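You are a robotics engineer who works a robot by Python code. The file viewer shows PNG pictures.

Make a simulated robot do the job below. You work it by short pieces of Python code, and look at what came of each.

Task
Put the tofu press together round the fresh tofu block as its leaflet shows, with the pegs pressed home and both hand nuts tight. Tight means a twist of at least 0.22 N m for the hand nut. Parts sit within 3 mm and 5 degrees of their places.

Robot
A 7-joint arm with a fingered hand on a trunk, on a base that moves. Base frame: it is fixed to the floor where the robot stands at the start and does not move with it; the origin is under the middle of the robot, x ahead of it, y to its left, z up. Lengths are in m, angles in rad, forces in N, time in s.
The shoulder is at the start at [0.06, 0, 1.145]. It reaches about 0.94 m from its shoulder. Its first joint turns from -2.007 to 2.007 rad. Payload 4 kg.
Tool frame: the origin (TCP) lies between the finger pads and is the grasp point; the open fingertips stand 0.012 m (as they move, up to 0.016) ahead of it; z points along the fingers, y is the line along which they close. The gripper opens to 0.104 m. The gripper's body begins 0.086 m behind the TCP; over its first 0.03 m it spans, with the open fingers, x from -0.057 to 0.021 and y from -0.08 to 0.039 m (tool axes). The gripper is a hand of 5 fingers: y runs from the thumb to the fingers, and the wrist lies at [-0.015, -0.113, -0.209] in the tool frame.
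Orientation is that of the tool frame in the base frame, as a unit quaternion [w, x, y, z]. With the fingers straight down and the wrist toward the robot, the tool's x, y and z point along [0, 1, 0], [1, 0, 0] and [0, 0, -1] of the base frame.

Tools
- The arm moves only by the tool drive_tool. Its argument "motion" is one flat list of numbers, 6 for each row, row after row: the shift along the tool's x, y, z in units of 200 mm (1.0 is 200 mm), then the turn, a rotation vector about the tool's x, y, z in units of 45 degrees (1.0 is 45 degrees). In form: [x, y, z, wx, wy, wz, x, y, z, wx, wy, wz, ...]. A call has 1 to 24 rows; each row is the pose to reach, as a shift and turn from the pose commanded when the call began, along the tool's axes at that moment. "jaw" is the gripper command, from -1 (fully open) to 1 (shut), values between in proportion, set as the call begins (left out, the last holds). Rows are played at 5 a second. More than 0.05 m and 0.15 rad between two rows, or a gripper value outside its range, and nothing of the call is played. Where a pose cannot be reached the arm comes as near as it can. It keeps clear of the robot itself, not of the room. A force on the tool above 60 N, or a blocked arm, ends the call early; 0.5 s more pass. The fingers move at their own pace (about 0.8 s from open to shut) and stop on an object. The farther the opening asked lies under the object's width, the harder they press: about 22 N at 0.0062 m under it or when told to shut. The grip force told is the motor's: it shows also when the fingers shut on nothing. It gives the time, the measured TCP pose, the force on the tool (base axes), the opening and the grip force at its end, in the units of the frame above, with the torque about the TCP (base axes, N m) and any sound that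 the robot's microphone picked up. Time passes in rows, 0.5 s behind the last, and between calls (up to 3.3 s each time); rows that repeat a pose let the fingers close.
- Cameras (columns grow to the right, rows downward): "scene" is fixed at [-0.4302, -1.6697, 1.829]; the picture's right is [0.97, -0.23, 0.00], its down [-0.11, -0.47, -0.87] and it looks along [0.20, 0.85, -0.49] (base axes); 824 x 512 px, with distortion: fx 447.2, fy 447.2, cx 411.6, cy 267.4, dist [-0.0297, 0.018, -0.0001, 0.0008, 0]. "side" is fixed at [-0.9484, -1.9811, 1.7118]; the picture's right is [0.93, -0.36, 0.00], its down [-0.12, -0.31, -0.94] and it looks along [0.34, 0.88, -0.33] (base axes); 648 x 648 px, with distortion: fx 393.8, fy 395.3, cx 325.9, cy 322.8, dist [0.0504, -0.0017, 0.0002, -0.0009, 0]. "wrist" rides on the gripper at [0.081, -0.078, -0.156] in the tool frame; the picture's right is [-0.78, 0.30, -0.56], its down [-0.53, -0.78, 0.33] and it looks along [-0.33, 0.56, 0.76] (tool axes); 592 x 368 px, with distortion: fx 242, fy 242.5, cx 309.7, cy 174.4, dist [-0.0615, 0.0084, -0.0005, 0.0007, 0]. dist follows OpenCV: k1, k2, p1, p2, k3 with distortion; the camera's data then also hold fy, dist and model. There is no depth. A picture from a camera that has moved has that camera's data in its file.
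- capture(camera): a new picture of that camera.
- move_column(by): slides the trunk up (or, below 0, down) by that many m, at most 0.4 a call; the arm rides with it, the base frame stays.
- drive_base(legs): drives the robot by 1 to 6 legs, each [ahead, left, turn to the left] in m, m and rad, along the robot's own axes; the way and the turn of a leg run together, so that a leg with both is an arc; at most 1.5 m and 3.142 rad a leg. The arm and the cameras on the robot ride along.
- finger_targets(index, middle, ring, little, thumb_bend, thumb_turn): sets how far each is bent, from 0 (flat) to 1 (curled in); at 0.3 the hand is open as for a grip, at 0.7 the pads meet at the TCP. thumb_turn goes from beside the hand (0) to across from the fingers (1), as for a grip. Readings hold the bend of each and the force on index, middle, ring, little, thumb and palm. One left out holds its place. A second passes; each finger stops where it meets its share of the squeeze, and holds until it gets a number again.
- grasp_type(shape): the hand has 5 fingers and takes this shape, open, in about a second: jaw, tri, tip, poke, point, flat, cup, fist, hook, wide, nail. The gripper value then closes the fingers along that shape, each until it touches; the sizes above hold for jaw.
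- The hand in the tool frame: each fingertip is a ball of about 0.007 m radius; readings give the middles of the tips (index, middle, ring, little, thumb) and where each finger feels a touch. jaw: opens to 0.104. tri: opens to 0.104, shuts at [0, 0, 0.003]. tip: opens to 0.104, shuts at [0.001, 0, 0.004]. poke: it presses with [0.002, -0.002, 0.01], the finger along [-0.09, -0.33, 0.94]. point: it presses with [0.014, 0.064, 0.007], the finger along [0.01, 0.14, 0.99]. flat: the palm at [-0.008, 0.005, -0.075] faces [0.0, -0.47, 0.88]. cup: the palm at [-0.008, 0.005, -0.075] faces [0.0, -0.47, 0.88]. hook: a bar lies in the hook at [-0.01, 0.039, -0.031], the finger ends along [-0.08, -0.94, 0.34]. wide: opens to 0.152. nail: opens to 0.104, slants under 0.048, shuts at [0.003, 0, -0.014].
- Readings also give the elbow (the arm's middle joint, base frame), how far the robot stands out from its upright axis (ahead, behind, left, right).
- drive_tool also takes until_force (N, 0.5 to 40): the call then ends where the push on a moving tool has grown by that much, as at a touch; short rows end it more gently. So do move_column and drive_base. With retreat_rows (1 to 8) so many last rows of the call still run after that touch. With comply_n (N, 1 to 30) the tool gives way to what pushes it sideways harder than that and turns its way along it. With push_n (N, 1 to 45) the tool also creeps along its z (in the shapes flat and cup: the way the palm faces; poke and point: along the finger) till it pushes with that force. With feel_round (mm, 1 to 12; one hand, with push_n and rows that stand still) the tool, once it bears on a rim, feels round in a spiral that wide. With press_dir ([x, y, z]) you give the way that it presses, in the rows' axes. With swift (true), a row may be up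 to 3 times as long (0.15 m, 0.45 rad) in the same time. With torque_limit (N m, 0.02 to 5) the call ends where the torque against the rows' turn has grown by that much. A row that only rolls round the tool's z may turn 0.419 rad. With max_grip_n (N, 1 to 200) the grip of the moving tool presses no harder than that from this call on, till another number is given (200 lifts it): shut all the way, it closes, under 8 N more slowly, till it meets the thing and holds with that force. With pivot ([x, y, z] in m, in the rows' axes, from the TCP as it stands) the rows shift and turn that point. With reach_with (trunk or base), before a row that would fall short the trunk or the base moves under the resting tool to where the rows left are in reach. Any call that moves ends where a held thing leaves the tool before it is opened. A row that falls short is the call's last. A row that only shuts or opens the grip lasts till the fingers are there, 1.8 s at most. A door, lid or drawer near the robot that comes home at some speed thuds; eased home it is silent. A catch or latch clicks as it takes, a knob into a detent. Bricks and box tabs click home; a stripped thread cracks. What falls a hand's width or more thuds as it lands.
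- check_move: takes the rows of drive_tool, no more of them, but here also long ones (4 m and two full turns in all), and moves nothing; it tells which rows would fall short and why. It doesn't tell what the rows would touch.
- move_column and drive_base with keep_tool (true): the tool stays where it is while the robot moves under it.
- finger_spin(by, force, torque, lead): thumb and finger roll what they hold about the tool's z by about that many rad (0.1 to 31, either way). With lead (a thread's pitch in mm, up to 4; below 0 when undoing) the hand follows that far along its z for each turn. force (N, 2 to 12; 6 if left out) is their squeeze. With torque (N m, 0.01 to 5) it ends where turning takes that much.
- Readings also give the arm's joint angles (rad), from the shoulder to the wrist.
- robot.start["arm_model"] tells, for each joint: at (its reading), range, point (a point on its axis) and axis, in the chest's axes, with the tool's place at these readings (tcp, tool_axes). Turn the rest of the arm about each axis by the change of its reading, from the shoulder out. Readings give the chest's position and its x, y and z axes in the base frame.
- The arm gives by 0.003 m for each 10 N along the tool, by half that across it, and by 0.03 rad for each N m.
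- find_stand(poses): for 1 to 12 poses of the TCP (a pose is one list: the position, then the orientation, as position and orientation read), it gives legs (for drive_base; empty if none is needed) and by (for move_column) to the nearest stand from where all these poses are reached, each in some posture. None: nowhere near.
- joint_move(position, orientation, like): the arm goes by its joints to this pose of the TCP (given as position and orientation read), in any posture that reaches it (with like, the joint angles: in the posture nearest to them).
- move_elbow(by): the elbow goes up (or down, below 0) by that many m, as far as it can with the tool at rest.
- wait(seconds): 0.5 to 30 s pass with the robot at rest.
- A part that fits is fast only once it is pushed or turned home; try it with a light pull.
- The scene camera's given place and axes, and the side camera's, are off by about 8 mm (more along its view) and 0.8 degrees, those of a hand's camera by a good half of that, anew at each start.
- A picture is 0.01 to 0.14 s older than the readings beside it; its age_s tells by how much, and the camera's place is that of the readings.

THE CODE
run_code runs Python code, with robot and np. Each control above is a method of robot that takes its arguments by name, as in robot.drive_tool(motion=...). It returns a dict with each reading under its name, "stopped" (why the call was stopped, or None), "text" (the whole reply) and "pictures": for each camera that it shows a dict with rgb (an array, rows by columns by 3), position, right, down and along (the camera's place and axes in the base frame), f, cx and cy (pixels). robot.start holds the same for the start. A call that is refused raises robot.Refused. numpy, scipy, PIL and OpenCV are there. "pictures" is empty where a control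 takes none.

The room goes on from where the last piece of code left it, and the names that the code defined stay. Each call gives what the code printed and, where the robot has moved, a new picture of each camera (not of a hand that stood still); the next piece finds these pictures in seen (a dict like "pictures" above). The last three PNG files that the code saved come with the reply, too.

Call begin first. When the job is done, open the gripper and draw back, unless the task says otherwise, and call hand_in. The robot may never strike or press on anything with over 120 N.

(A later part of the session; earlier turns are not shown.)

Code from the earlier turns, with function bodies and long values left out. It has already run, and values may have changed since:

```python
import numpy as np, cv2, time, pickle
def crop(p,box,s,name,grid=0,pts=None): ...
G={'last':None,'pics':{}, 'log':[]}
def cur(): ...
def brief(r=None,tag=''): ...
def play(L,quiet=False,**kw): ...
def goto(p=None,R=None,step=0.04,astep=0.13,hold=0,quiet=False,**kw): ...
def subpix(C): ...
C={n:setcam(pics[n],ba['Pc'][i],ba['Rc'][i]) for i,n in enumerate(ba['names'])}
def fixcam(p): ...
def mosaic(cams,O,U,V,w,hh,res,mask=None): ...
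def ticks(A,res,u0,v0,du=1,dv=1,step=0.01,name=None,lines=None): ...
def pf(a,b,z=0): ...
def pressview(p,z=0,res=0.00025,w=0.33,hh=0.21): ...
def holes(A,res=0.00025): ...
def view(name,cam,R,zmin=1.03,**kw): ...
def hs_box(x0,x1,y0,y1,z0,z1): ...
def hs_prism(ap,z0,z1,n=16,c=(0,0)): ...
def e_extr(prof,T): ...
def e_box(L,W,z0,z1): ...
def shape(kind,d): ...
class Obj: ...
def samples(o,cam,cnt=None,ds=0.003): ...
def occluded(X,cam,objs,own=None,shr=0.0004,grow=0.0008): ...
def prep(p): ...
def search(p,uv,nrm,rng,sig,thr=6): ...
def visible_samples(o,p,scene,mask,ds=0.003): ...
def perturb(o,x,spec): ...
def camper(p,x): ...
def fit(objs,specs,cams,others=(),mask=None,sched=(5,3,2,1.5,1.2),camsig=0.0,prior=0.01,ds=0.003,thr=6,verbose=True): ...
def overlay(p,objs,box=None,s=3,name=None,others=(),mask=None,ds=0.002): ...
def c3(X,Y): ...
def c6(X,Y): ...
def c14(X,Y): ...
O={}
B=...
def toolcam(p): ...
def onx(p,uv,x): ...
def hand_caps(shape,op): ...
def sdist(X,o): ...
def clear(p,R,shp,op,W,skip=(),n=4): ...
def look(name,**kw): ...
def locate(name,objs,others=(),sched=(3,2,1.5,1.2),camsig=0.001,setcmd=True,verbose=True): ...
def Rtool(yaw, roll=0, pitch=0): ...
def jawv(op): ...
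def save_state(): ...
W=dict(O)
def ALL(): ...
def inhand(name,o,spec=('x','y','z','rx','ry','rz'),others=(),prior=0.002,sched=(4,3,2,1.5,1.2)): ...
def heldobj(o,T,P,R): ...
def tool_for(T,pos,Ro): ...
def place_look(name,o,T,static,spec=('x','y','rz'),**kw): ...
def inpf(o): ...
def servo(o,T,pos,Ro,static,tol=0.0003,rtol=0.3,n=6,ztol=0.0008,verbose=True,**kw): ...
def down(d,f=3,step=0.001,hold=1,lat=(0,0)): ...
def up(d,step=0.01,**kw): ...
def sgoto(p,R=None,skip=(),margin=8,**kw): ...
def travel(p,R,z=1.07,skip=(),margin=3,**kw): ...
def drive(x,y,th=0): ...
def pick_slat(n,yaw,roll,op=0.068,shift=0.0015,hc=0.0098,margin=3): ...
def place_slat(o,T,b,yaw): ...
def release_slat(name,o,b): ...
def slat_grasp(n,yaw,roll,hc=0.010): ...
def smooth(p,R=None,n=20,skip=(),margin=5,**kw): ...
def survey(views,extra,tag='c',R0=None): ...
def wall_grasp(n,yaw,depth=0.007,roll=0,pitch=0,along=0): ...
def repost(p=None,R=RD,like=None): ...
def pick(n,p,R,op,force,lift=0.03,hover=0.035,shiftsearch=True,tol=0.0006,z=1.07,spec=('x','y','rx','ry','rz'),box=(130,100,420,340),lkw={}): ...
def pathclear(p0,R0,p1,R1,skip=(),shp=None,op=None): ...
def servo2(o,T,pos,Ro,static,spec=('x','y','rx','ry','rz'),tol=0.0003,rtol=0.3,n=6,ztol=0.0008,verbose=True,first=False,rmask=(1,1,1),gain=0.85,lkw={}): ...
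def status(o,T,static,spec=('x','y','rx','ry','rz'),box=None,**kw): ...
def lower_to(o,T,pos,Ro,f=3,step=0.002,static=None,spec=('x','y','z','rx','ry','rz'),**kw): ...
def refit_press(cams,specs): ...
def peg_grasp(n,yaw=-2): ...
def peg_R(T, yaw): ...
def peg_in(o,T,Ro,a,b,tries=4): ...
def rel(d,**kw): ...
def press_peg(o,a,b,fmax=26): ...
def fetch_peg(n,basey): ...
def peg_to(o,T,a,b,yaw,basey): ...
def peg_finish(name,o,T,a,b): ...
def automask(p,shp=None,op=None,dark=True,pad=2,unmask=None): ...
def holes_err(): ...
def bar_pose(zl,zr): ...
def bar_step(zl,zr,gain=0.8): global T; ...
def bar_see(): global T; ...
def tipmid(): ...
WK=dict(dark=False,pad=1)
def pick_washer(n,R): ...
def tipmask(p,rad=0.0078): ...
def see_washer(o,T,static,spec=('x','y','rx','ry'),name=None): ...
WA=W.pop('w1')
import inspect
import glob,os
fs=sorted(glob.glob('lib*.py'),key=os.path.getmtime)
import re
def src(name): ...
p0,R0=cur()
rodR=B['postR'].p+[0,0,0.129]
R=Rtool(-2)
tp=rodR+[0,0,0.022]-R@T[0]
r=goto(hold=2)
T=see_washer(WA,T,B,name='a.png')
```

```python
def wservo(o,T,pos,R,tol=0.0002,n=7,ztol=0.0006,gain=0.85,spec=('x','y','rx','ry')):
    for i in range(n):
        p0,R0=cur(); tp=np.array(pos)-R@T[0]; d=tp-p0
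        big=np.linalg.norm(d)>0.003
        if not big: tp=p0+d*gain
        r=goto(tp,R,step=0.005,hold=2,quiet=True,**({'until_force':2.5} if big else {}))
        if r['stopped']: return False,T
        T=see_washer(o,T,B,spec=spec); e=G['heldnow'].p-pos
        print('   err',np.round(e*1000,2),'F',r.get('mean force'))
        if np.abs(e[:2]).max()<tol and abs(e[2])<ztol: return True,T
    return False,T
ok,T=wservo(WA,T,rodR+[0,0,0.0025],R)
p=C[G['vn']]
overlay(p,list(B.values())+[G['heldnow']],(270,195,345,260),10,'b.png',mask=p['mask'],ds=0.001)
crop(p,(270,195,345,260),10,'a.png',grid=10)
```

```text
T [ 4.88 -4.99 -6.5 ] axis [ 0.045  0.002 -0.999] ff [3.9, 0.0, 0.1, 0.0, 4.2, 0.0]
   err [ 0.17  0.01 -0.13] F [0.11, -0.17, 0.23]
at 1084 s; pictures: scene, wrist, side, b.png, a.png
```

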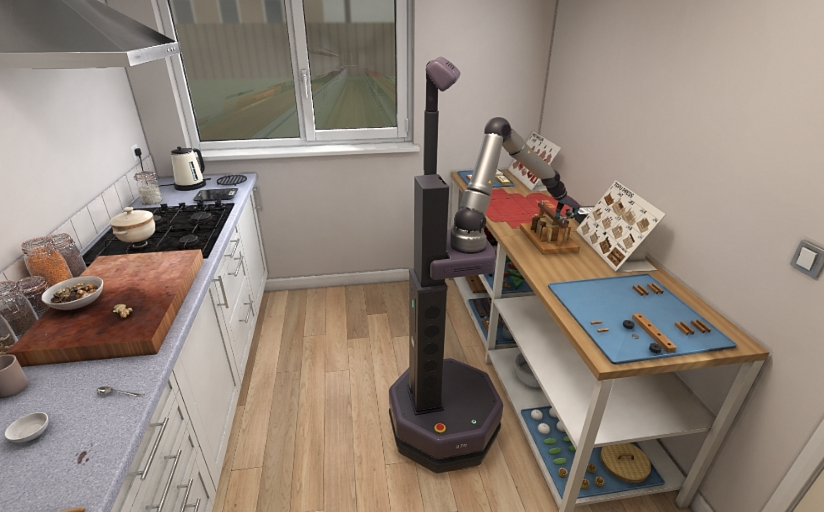

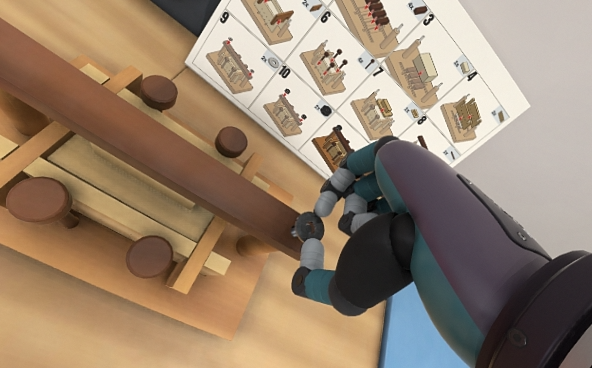

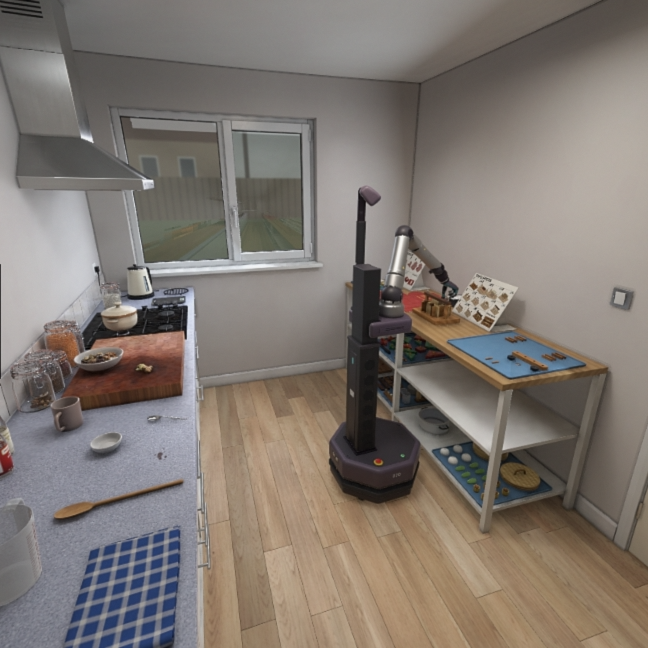

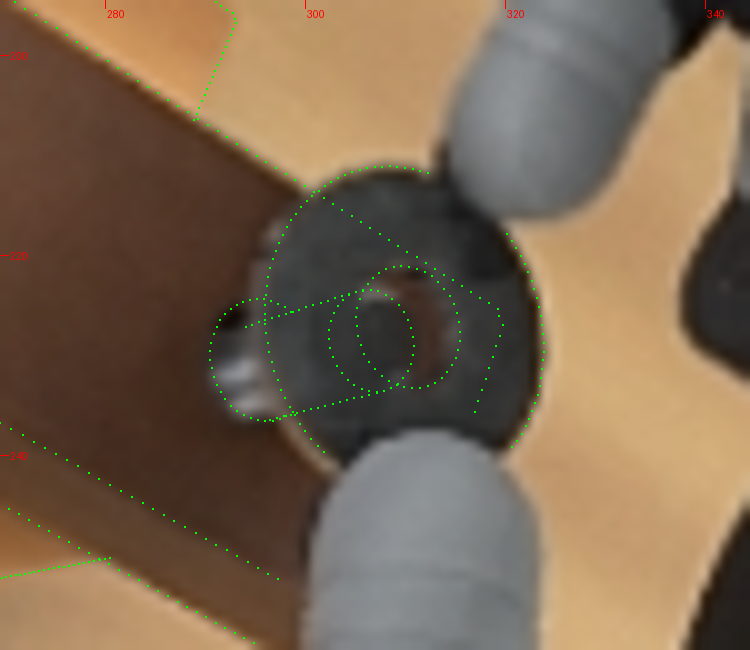

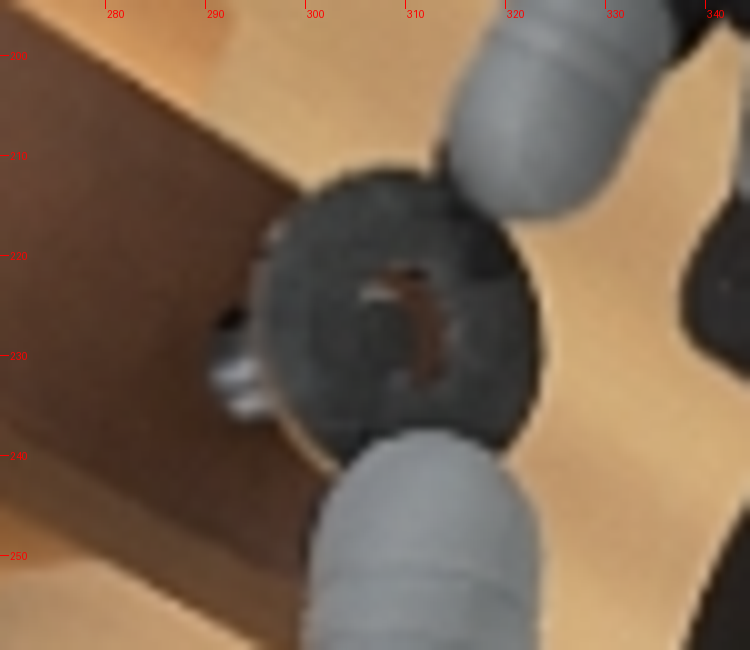

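```python
r=down(0.007,f=1.8,step=0.0005,hold=2)
T1=see_washer(WA,T,B); print(inpf(G['heldnow']))
p=C[G['vn']]
overlay(p,list(B.values())+[G['heldnow']],(270,195,345,260),10,'b.png',mask=p['mask'],ds=0.001)
crop(p,(270,195,345,260),10,'a.png',grid=10)
```

```text
t 1086.4 p [0.6404, -0.0303, 1.0137] F [-0.6, -0.3, -0.3] T [0.01, 0.01, 0.02] op 0.0173 gf 3.0 ff [4.1, 0.1, 0.0, 0.1, 4.0, 0.1] | touch: [[0.0001, 0.0059, -0.0084], -, -, -, [0.0005, -0.016, -0.0073]] ; stopped in row 9: the force on the tool changed by as much as was asked; the commanded pose now lies on the row's line, as far along as the tool got
  T [ 4.98 -5.07 -6.5 ] axis [ 0.04   0.005 -0.999] ff [4.1, 0.1, 0.0, 0.1, 4.0, 0.1]
(array([   0.29, -113.89,  128.62]), array([-2.51,  0.27,  3.68]))
at 1086 s; pictures: scene, wrist, side, b.png, a.png
```

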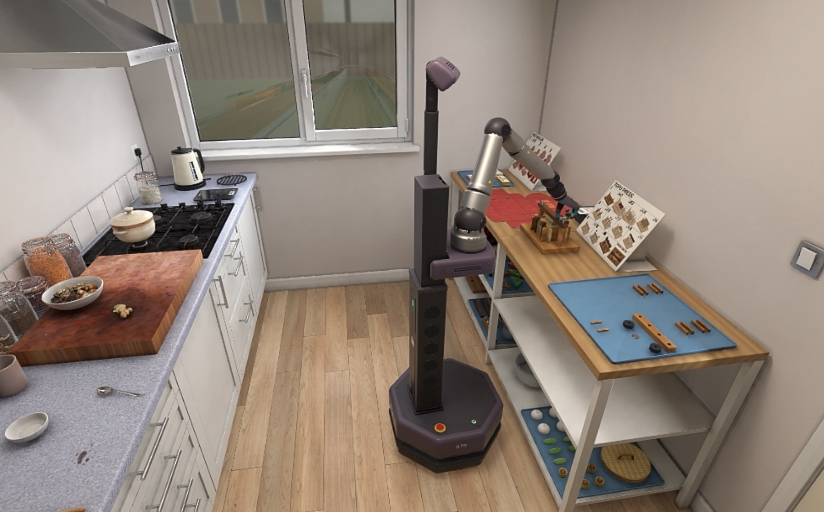

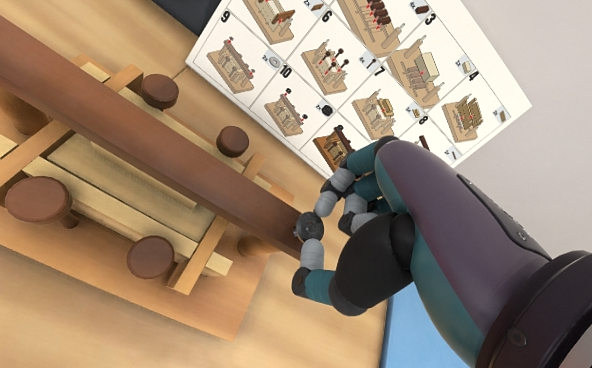

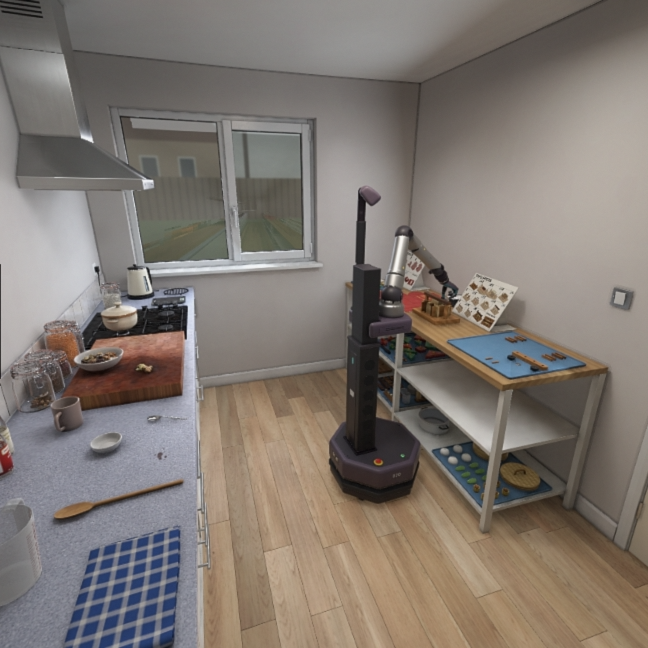

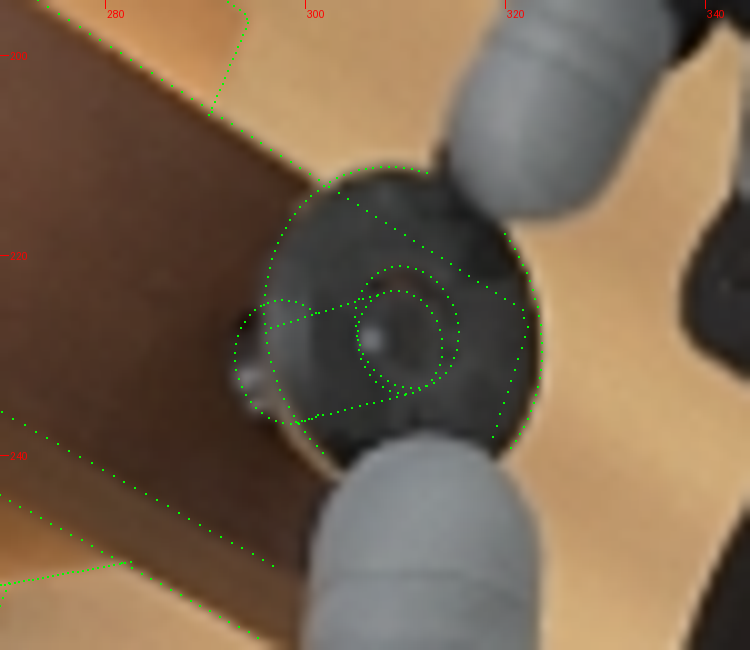

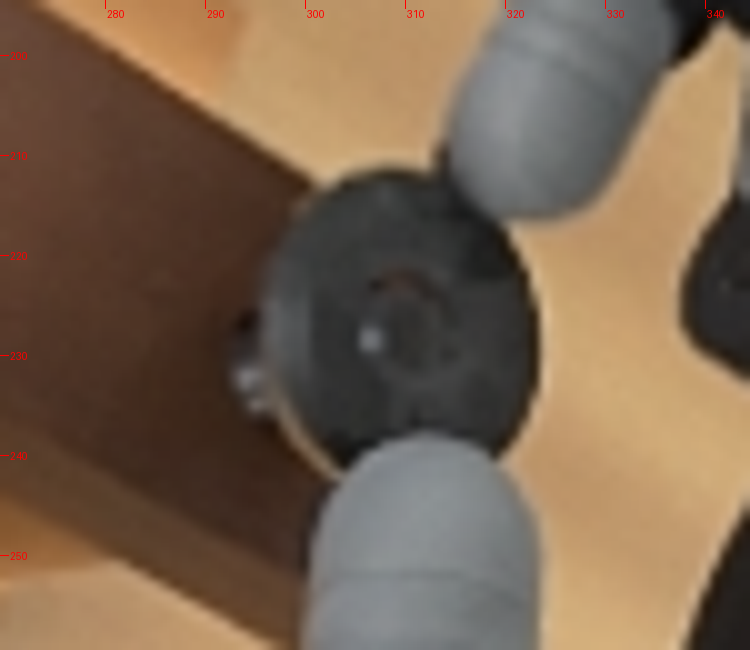

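```python
T=T1
ok,T=wservo(WA,T,rodR+[0,0,0.0006],R,tol=0.00025,ztol=0.0007,spec=('x','y'))
print(ok)
if ok:
    r=down(0.005,f=1.8,step=0.0005,hold=2)
    T1=see_washer(WA,T,B); print(inpf(G['heldnow']))
p=C[G['vn']]
overlay(p,list(B.values())+[G['heldnow']],(270,195,345,260),10,'b.png',mask=p['mask'],ds=0.001)
crop(p,(270,195,345,260),10,'a.png',grid=10)
```

```text
T [ 4.95 -5.21 -6.5 ] axis [ 0.04   0.005 -0.999] ff [3.3, 0.0, 0.0, 0.0, 4.8, 0.0]
   err [ 0.14  0.23 -0.08] F [-1.99, 0.9, -0.06]
True
 t 1089.6 p [0.6397, -0.0321, 1.0085] F [-0.3, 0.2, 0.1] T [0.01, -0.02, 0.01] op 0.0154 gf 4.3 ff [5.0, 0.2, 0.0, 0.1, 5.2, 0.0] | mean force: [0.0, 0.22, -0.28] ; touch: [[0.0011, 0.0069, -0.0067], -, -, -, [0.0009, -0.0151, -0.0069]]
  T [ 5.76 -4.6  -6.51] axis [ 0.036  0.008 -0.999] ff [5.0, 0.2, 0.0, 0.1, 5.2, 0.0]
(array([   0.25, -114.07,  124.18]), array([-2.16,  0.91,  3.69]))
at 1090 s; pictures: scene, wrist, side, b.png, a.png
```

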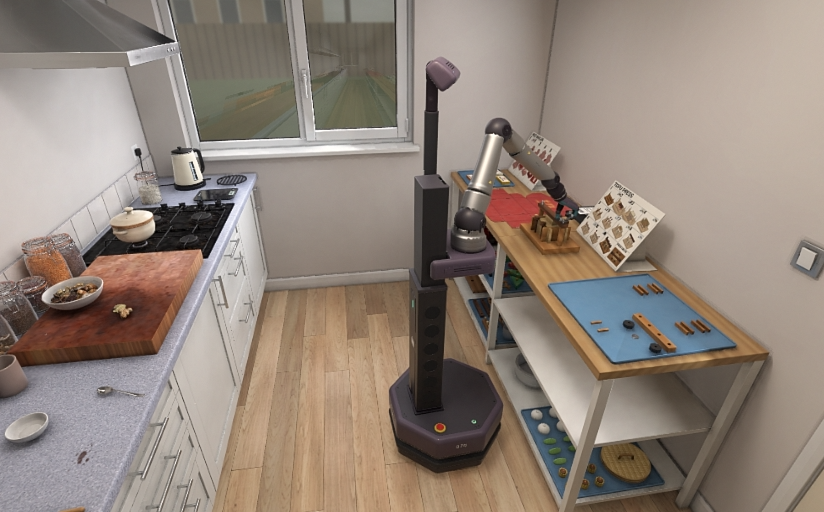

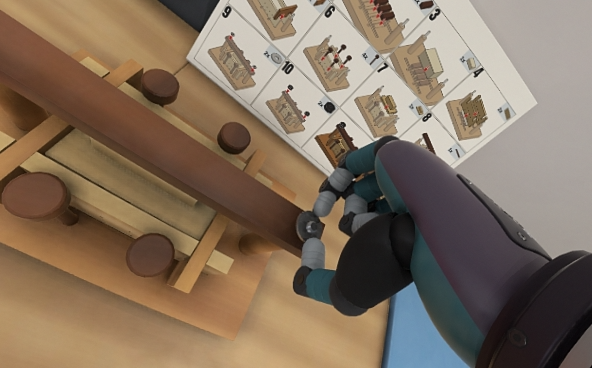

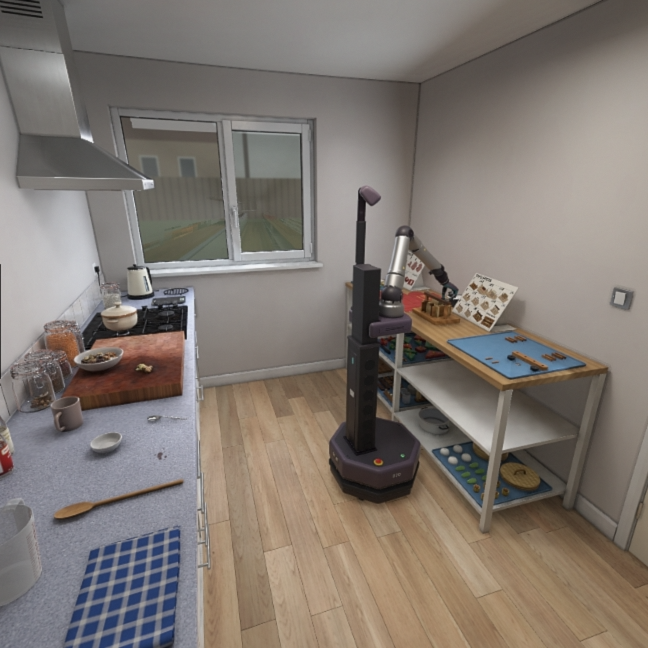

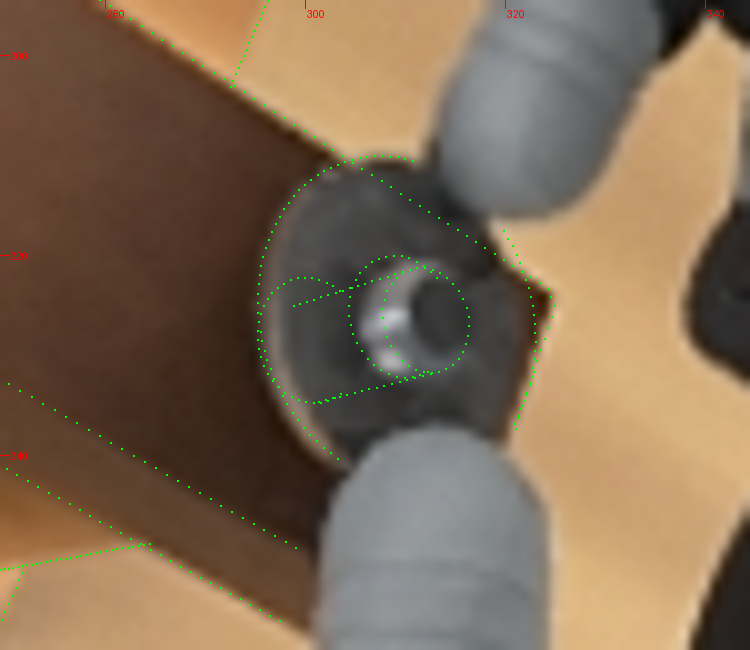

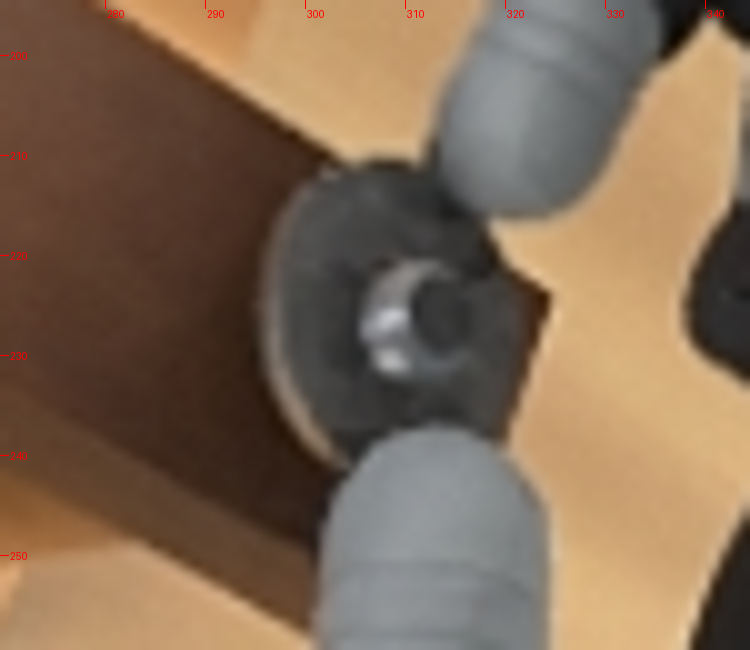

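```python
T=T1
r=down(0.0135,f=2.5,step=0.001,hold=2)
T1=see_washer(WA,T,B); print(inpf(G['heldnow']))
p=C[G['vn']]
crop(p,(270,195,345,260),10,'a.png',grid=10)
```

```text
t 1093.0 p [0.6389, -0.0317, 0.9985] F [-0.1, 0.5, 0.6] T [-0.03, -0.02, 0.02] op 0.0157 gf 5.6 ff [6.6, 0.1, 0.0, 0.1, 6.8, 0.0] | touch: [[0.0013, 0.0074, -0.0085], -, -, -, [0.0019, -0.016, -0.0074]] ; stopped in row 14: the force on the tool changed by as much as was asked; the commanded pose now lies on the row's line, as far along as the tool got
  T [ 5.97 -4.92 -6.51] axis [ 0.037  0.004 -0.999] ff [6.6, 0.1, 0.0, 0.1, 6.8, 0.0]
(array([   0.31, -113.93,  113.27]), array([-2.22,  0.72,  3.69]))
at 1093 s; pictures: scene, wrist, side, a.png
```

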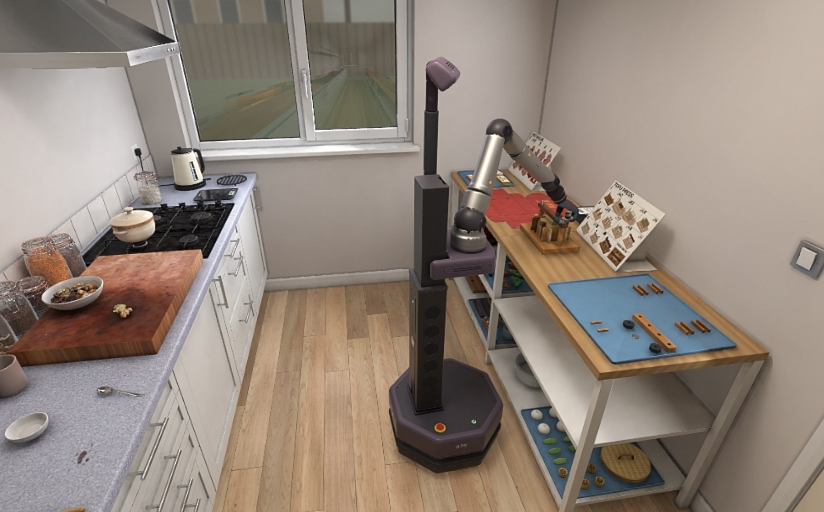

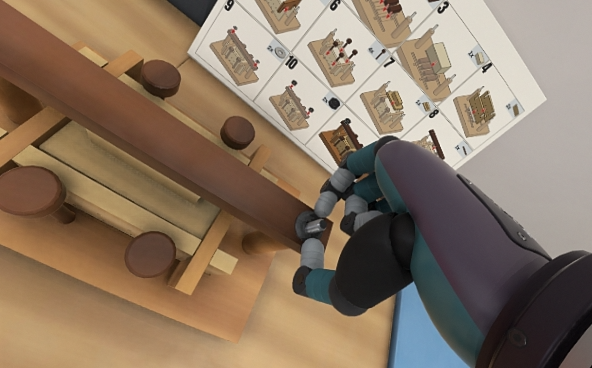

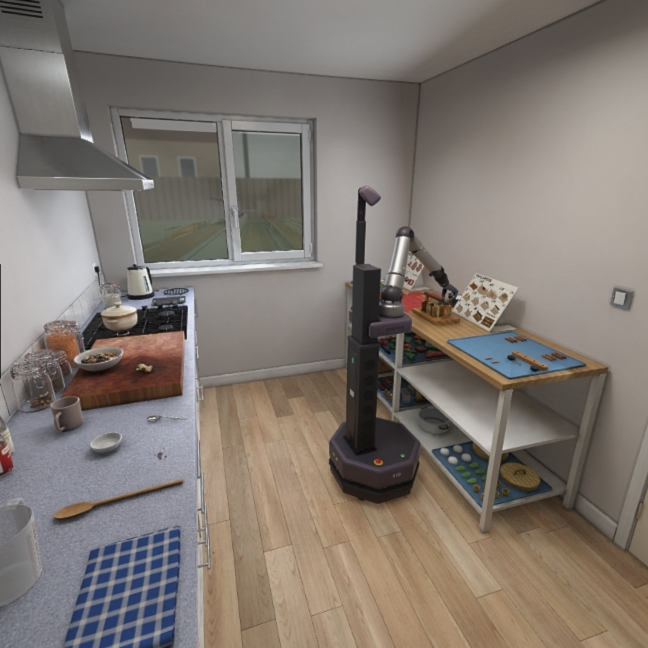

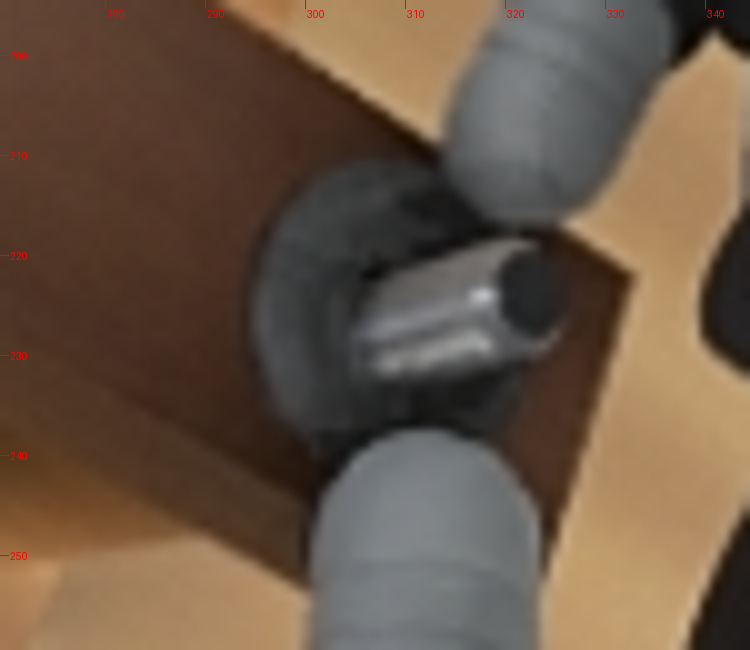

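```python
p0,R0=cur()
r=play([(p0+[0,0,0.0005],R0)]*4,jaw=jawv(0.035)); G['held']=None
r=goto(p0+[0,0,0.04],R0,step=0.008,hold=1,until_force=4)
p=look('wr1',**WK); p=locate('wr1',B)
B['w1']=Obj('washer',WA.d,B['postR'].p+[0,0,0.1124]); W.pop('w1',None); O.pop('w1',None)
overlay(p,list(B.values()),(230,190,345,280),8,'a.png',mask=p['mask'],ds=0.002)
save_state()
print(W.keys(),O.keys())
for k in O: print(k,O[k])
```

```text
t 1094.6 p [0.6391, -0.0317, 0.9987] F [0.2, 0.8, -0.3] T [-0.01, -0.01, 0.0] op 0.0348 gf 0.0 ff [0.0, 0.1, 0.0, 0.0, 0.0, 0.1] | mean force: [-0.2, -0.22, -0.15]
 t 1096.7 p [0.6403, -0.0311, 1.0392] F [-0.3, 0.4, 0.2] T [0.01, 0.01, 0.02] op 0.0348 gf 0.0 ff [0.0, 0.1, 0.1, 0.0, 0.0, 0.0] | 
wr1 loc [ 639.2  -32.3 1038.7] vs reading [-0.7 -0.6  0.1] n 1229 med 0.20 true-cmd [-0.1 -0.   0.6] [-0.1 -0.7  0.6]
dict_keys(['stand', 'n1', 'n2', 'w2', 'base', 'postL', 'postR', 's4', 's3', 's1', 's2', 'tofu', 'wl1', 'wl2', 'we1', 'we2', 'pRL', 'pRR', 'pFL', 'pFR', 'lid', 'bar']) dict_keys(['stand', 'n1', 'n2', 'w2'])
stand box d=[193.5  29.8  19.2] p=[ 644.7 -669.1  867. ] yaw=-92.00 tilt=0.00
n1 nut d=[35.1 19.7  8.4] p=[ 584.6 -616.8  867. ] yaw=23.77 tilt=0.00
n2 nut d=[35.  19.7  8.2] p=[ 590.8 -748.7  867. ] yaw=1.93 tilt=0.00
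w2 washer d=[23.4  2.2  8.8] p=[ 577.1 -668.7  866.3] yaw=0.00 tilt=0.00
at 1097 s; pictures: scene, wrist, side, a.png
```

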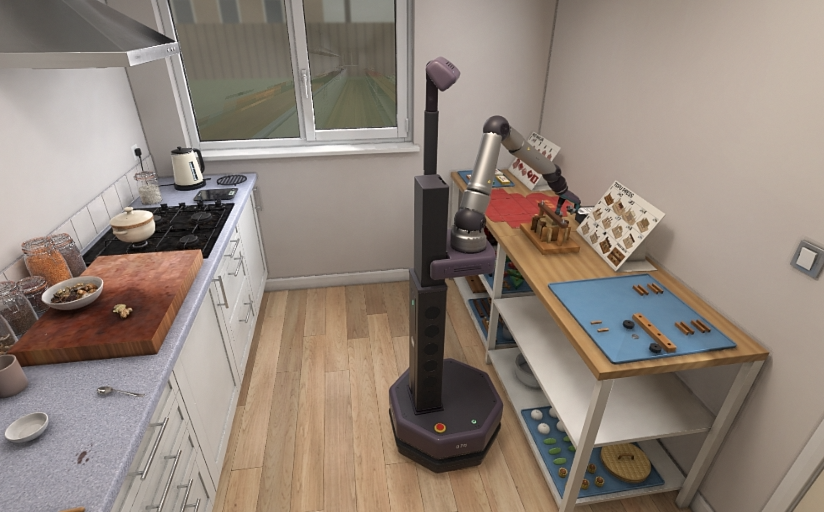

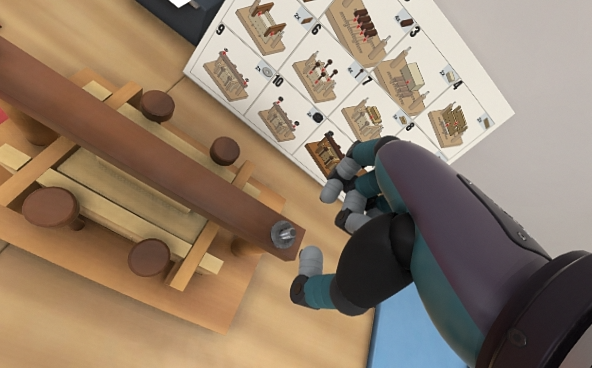

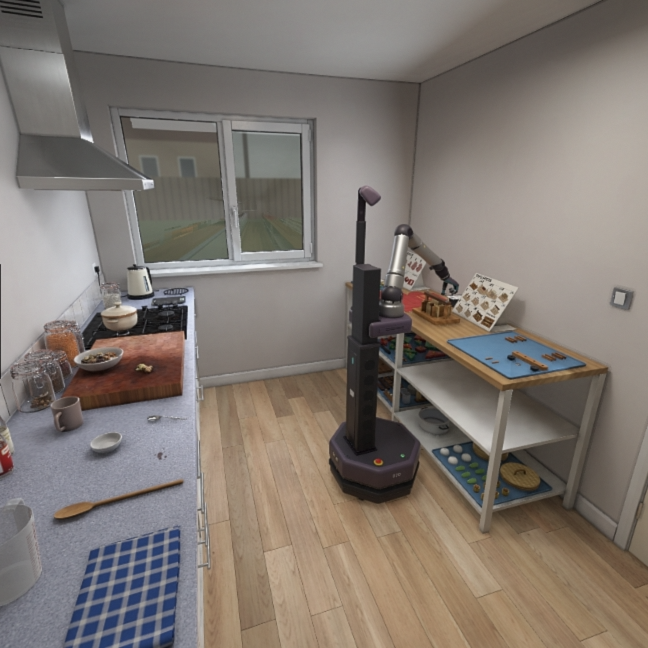

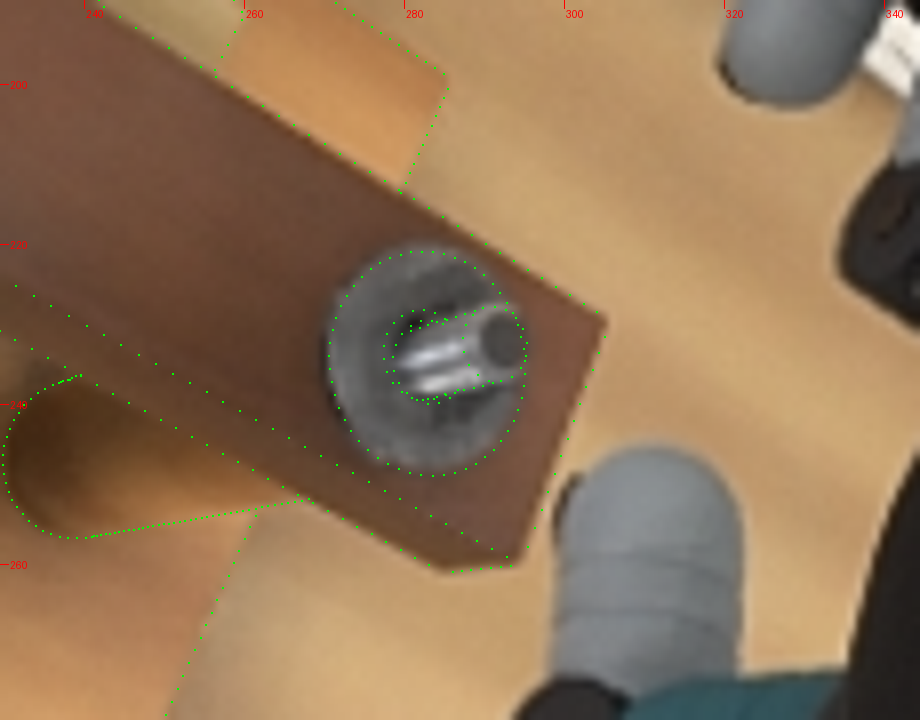

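```python
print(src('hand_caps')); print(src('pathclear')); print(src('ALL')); print(G['last']['fingertips'],G['last']['bend'])
tm=tipmid(); o=W['w2']
for yaw in range(-90,91,10):
    R=Rtool(yaw); p=o.p+[0,0,0.0075]-R@tm
    try: print(yaw,clear(p,R,'nail',0.035,O,n=3))
    except Exception as e: print(e); break
```

```text
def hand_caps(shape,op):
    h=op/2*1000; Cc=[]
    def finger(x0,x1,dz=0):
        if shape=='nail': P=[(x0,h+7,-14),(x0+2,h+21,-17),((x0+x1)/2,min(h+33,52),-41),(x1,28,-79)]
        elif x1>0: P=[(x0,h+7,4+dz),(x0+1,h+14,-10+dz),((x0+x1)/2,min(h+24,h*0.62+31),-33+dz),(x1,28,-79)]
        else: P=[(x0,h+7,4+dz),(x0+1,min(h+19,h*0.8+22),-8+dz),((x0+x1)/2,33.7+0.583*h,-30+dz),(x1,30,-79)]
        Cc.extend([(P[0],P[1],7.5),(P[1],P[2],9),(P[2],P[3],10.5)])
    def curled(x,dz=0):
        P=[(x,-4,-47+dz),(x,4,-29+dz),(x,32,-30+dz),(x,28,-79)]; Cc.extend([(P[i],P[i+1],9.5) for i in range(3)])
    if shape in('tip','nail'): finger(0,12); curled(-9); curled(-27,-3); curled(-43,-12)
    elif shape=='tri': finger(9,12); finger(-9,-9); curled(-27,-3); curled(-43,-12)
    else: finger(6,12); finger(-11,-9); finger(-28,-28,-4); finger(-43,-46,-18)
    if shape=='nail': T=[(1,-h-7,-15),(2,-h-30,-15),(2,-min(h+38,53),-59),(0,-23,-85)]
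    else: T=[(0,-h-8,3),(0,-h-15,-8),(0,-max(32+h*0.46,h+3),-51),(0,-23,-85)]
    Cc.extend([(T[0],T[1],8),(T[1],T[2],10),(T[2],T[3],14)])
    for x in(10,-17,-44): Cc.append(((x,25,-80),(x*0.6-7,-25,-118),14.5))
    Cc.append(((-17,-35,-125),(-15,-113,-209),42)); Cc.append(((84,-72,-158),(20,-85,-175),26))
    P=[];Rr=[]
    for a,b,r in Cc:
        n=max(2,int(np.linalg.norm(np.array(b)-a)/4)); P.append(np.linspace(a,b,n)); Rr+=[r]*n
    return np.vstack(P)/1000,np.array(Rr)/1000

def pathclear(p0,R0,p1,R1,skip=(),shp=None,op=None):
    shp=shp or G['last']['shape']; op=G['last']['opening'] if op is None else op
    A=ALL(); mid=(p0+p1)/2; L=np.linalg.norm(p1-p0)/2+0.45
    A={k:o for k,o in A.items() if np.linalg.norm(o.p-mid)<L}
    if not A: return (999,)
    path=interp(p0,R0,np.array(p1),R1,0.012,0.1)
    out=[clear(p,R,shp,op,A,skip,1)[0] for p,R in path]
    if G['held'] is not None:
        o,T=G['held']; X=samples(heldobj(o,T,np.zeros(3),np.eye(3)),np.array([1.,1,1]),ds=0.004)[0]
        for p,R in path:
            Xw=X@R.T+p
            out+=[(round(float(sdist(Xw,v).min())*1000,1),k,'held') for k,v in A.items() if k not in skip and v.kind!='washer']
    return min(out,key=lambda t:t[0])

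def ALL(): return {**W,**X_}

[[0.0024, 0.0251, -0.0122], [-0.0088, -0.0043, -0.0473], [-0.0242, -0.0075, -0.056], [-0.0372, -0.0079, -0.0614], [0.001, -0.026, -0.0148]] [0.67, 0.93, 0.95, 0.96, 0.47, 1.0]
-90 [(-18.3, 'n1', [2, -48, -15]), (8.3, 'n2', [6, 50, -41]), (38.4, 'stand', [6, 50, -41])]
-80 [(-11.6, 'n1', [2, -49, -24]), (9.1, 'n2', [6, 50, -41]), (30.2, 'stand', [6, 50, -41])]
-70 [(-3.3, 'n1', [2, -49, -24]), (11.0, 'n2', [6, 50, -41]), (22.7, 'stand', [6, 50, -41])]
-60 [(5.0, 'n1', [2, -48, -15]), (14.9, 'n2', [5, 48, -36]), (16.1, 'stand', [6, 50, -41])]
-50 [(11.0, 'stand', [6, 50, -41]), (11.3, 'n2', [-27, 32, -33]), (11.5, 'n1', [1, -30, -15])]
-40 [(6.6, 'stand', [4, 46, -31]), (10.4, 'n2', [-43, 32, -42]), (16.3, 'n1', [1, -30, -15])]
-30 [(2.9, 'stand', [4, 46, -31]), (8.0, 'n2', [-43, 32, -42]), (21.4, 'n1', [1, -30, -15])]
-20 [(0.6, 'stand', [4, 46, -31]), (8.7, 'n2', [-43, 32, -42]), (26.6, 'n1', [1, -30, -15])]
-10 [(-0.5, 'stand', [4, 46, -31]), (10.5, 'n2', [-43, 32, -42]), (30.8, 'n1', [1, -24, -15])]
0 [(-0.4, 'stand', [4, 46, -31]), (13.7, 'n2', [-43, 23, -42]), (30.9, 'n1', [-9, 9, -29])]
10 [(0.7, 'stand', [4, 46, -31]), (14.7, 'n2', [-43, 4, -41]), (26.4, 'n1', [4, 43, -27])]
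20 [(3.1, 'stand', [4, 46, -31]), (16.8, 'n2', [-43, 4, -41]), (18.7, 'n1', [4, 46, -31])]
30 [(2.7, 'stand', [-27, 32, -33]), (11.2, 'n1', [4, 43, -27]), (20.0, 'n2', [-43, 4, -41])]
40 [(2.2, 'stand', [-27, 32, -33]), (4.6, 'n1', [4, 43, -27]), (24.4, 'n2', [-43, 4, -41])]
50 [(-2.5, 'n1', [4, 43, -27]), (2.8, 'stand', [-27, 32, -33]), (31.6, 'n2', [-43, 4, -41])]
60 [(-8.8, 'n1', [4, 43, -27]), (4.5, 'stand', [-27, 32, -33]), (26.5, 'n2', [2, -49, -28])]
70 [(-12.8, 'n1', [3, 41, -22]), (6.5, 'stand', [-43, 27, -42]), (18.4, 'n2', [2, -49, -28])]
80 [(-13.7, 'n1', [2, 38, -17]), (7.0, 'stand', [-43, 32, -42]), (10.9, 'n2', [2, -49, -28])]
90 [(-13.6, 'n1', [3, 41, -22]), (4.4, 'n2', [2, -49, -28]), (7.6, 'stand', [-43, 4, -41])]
at 1097 s; pictures: none, as the robot has not moved
```

```python
p0,R0=cur()
sgoto([p0[0],p0[1],1.09],R0,quiet=True,margin=3)
sgoto([0.56,-0.30,1.09],R0,quiet=True)
drive(0.062,-0.48)
R=Rtool(-48); o=W['w2']; tm=tipmid()
travel(o.p+[0,0,0.0075+0.035]-R@tm,R)
q=look('w2a',**WK); q=locate('w2a',O); brief()
overlay(q,list(O.values()),(180,100,440,340),4,'a.png',mask=q['mask'])
print(G['last']['joint angles'])
```

```text
base [0.0613, -0.4816, -0.004] None
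w2a loc [ 574.8 -670.7  895.2] vs reading [0.5 0.4 0.1] n 295 med 0.12 true-cmd [-1.3 -0.6 -0.1] [ 1.6 -0.   1.1]
 t 1106.8 p [0.5752, -0.6699, 0.896] F [0.0, 0.4, 0.0] T [0.01, -0.03, -0.02] op 0.0348 gf 0.1 ff [0.1, 0.1, 0.0, 0.1, 0.0, 0.0] | 
[-0.15, 0.773, -0.552, 1.972, 0.141, -0.056, 0.531]
at 1107 s; pictures: scene, wrist, side, a.png
```

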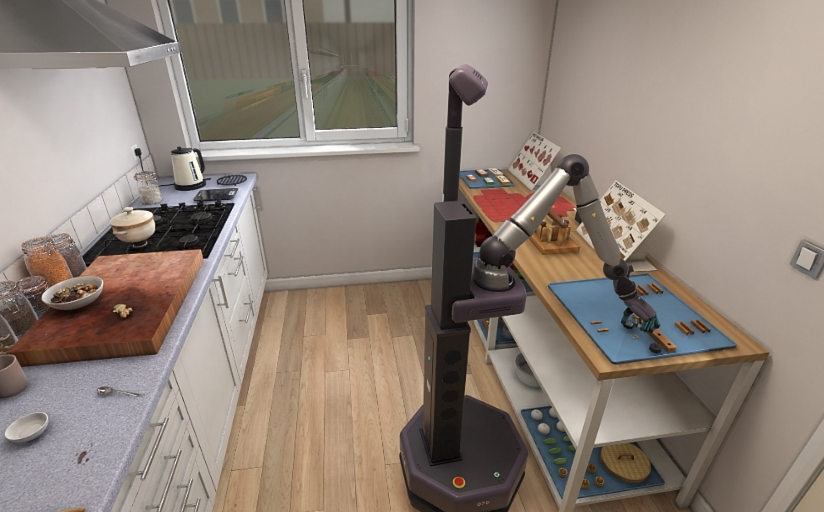

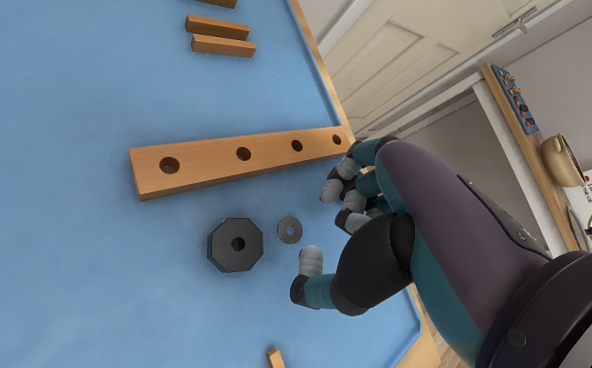

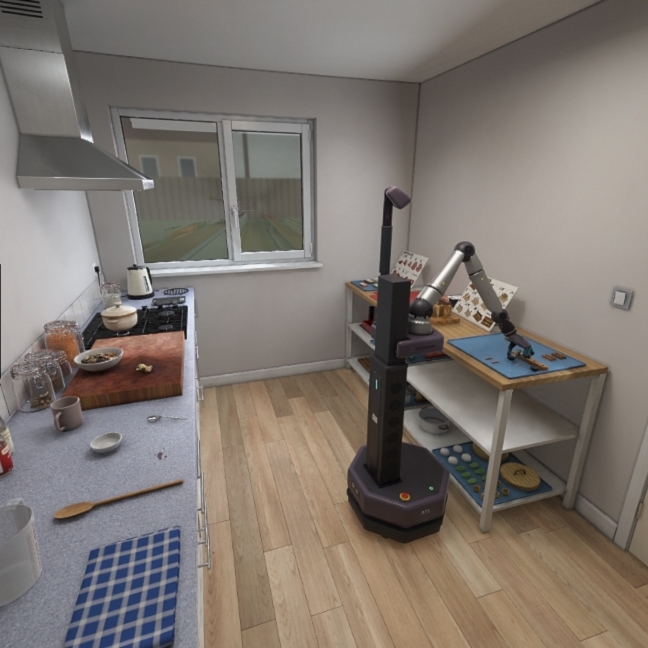

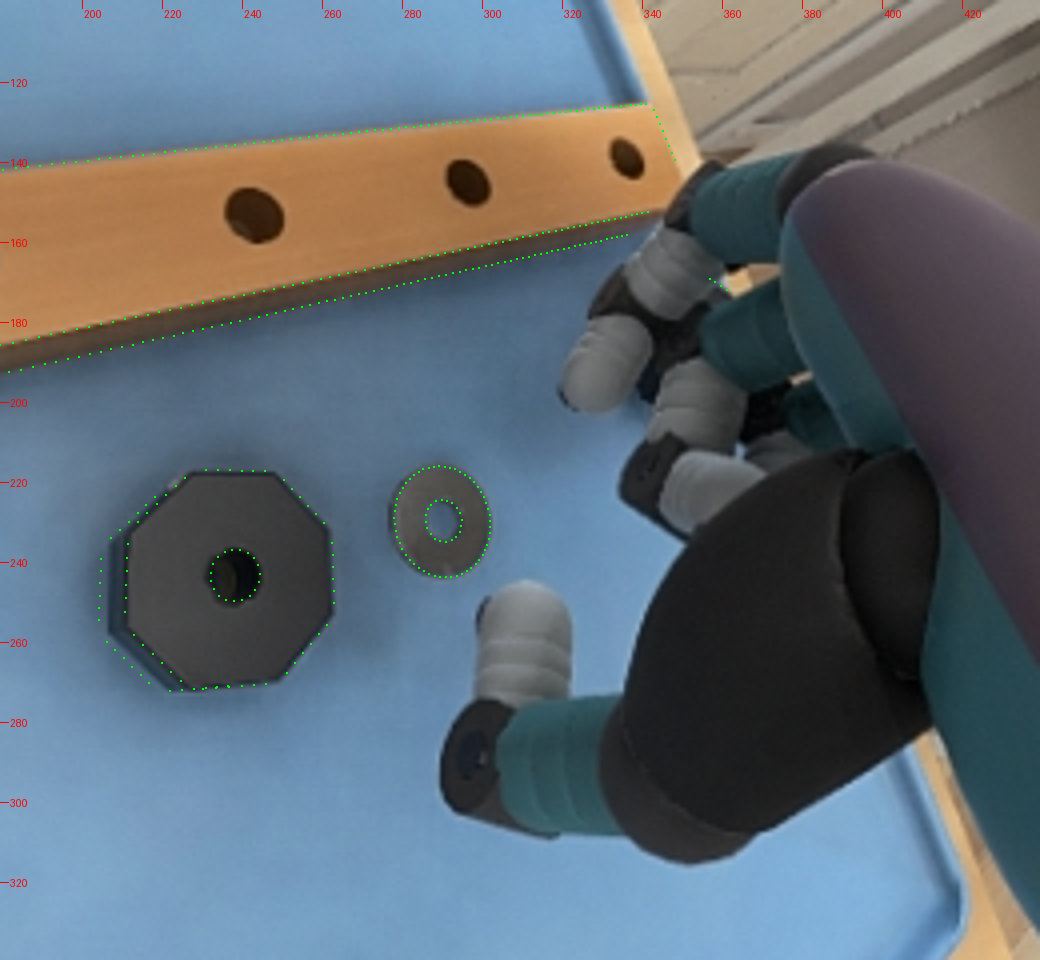

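```python
def pick_washer2(n,R,x0=0.0002):
    o=W[n]; tm=tipmid(); tm[0]=x0
    p=o.p+[0,0,0.0075+0.005]-R@tm
    goto(p,R,step=0.006,hold=1,quiet=True,until_force=3)
    Tn=(R.T@(o.p-p),R.T@o.R)
    servo(None,Tn,o.p,o.R,O,tol=0.0006,rtol=0.6,n=4,ztol=0.001,**WK)
    r=down(0.009,f=3,step=0.001)
    q=look('wb',**WK); q=locate('wb',O); print('washer in tool',q['R'].T@(o.p-q['P'])*1000,'tips',tipmid()*1000)
    return q
q=pick_washer2('w2',R)
overlay(q,list(O.values()),(230,170,370,290),6,'a.png',mask=q['mask'])
```

```text
servo 0 v224 err mm [ 0.24  0.37 -0.04] deg [0.07 0.05 0.08] F [0.2, 0.7, 0.5]
 t 1110.8 p [0.5791, -0.6686, 0.8592] F [0.2, 0.0, 0.0] T [-0.01, -0.01, 0.05] op 0.0351 gf 0.2 ff [0.7, 0.0, 0.1, 0.0, 0.0, 0.0] | touch: [[0.0054, 0.0209, -0.0062], -, -, -, -] ; stopped in row 9: the force on the tool changed by as much as was asked; the commanded pose now lies on the row's line, as far along as the tool got
wb loc [ 578.9 -668.8  859.7] vs reading [0.1 0.6 0.5] n 284 med 0.13 
washer in tool [-1.1829 -1.2763 -6.5566] tips [  1.7  -0.7 -14.5]
at 1111 s; pictures: scene, wrist, side, a.png
```

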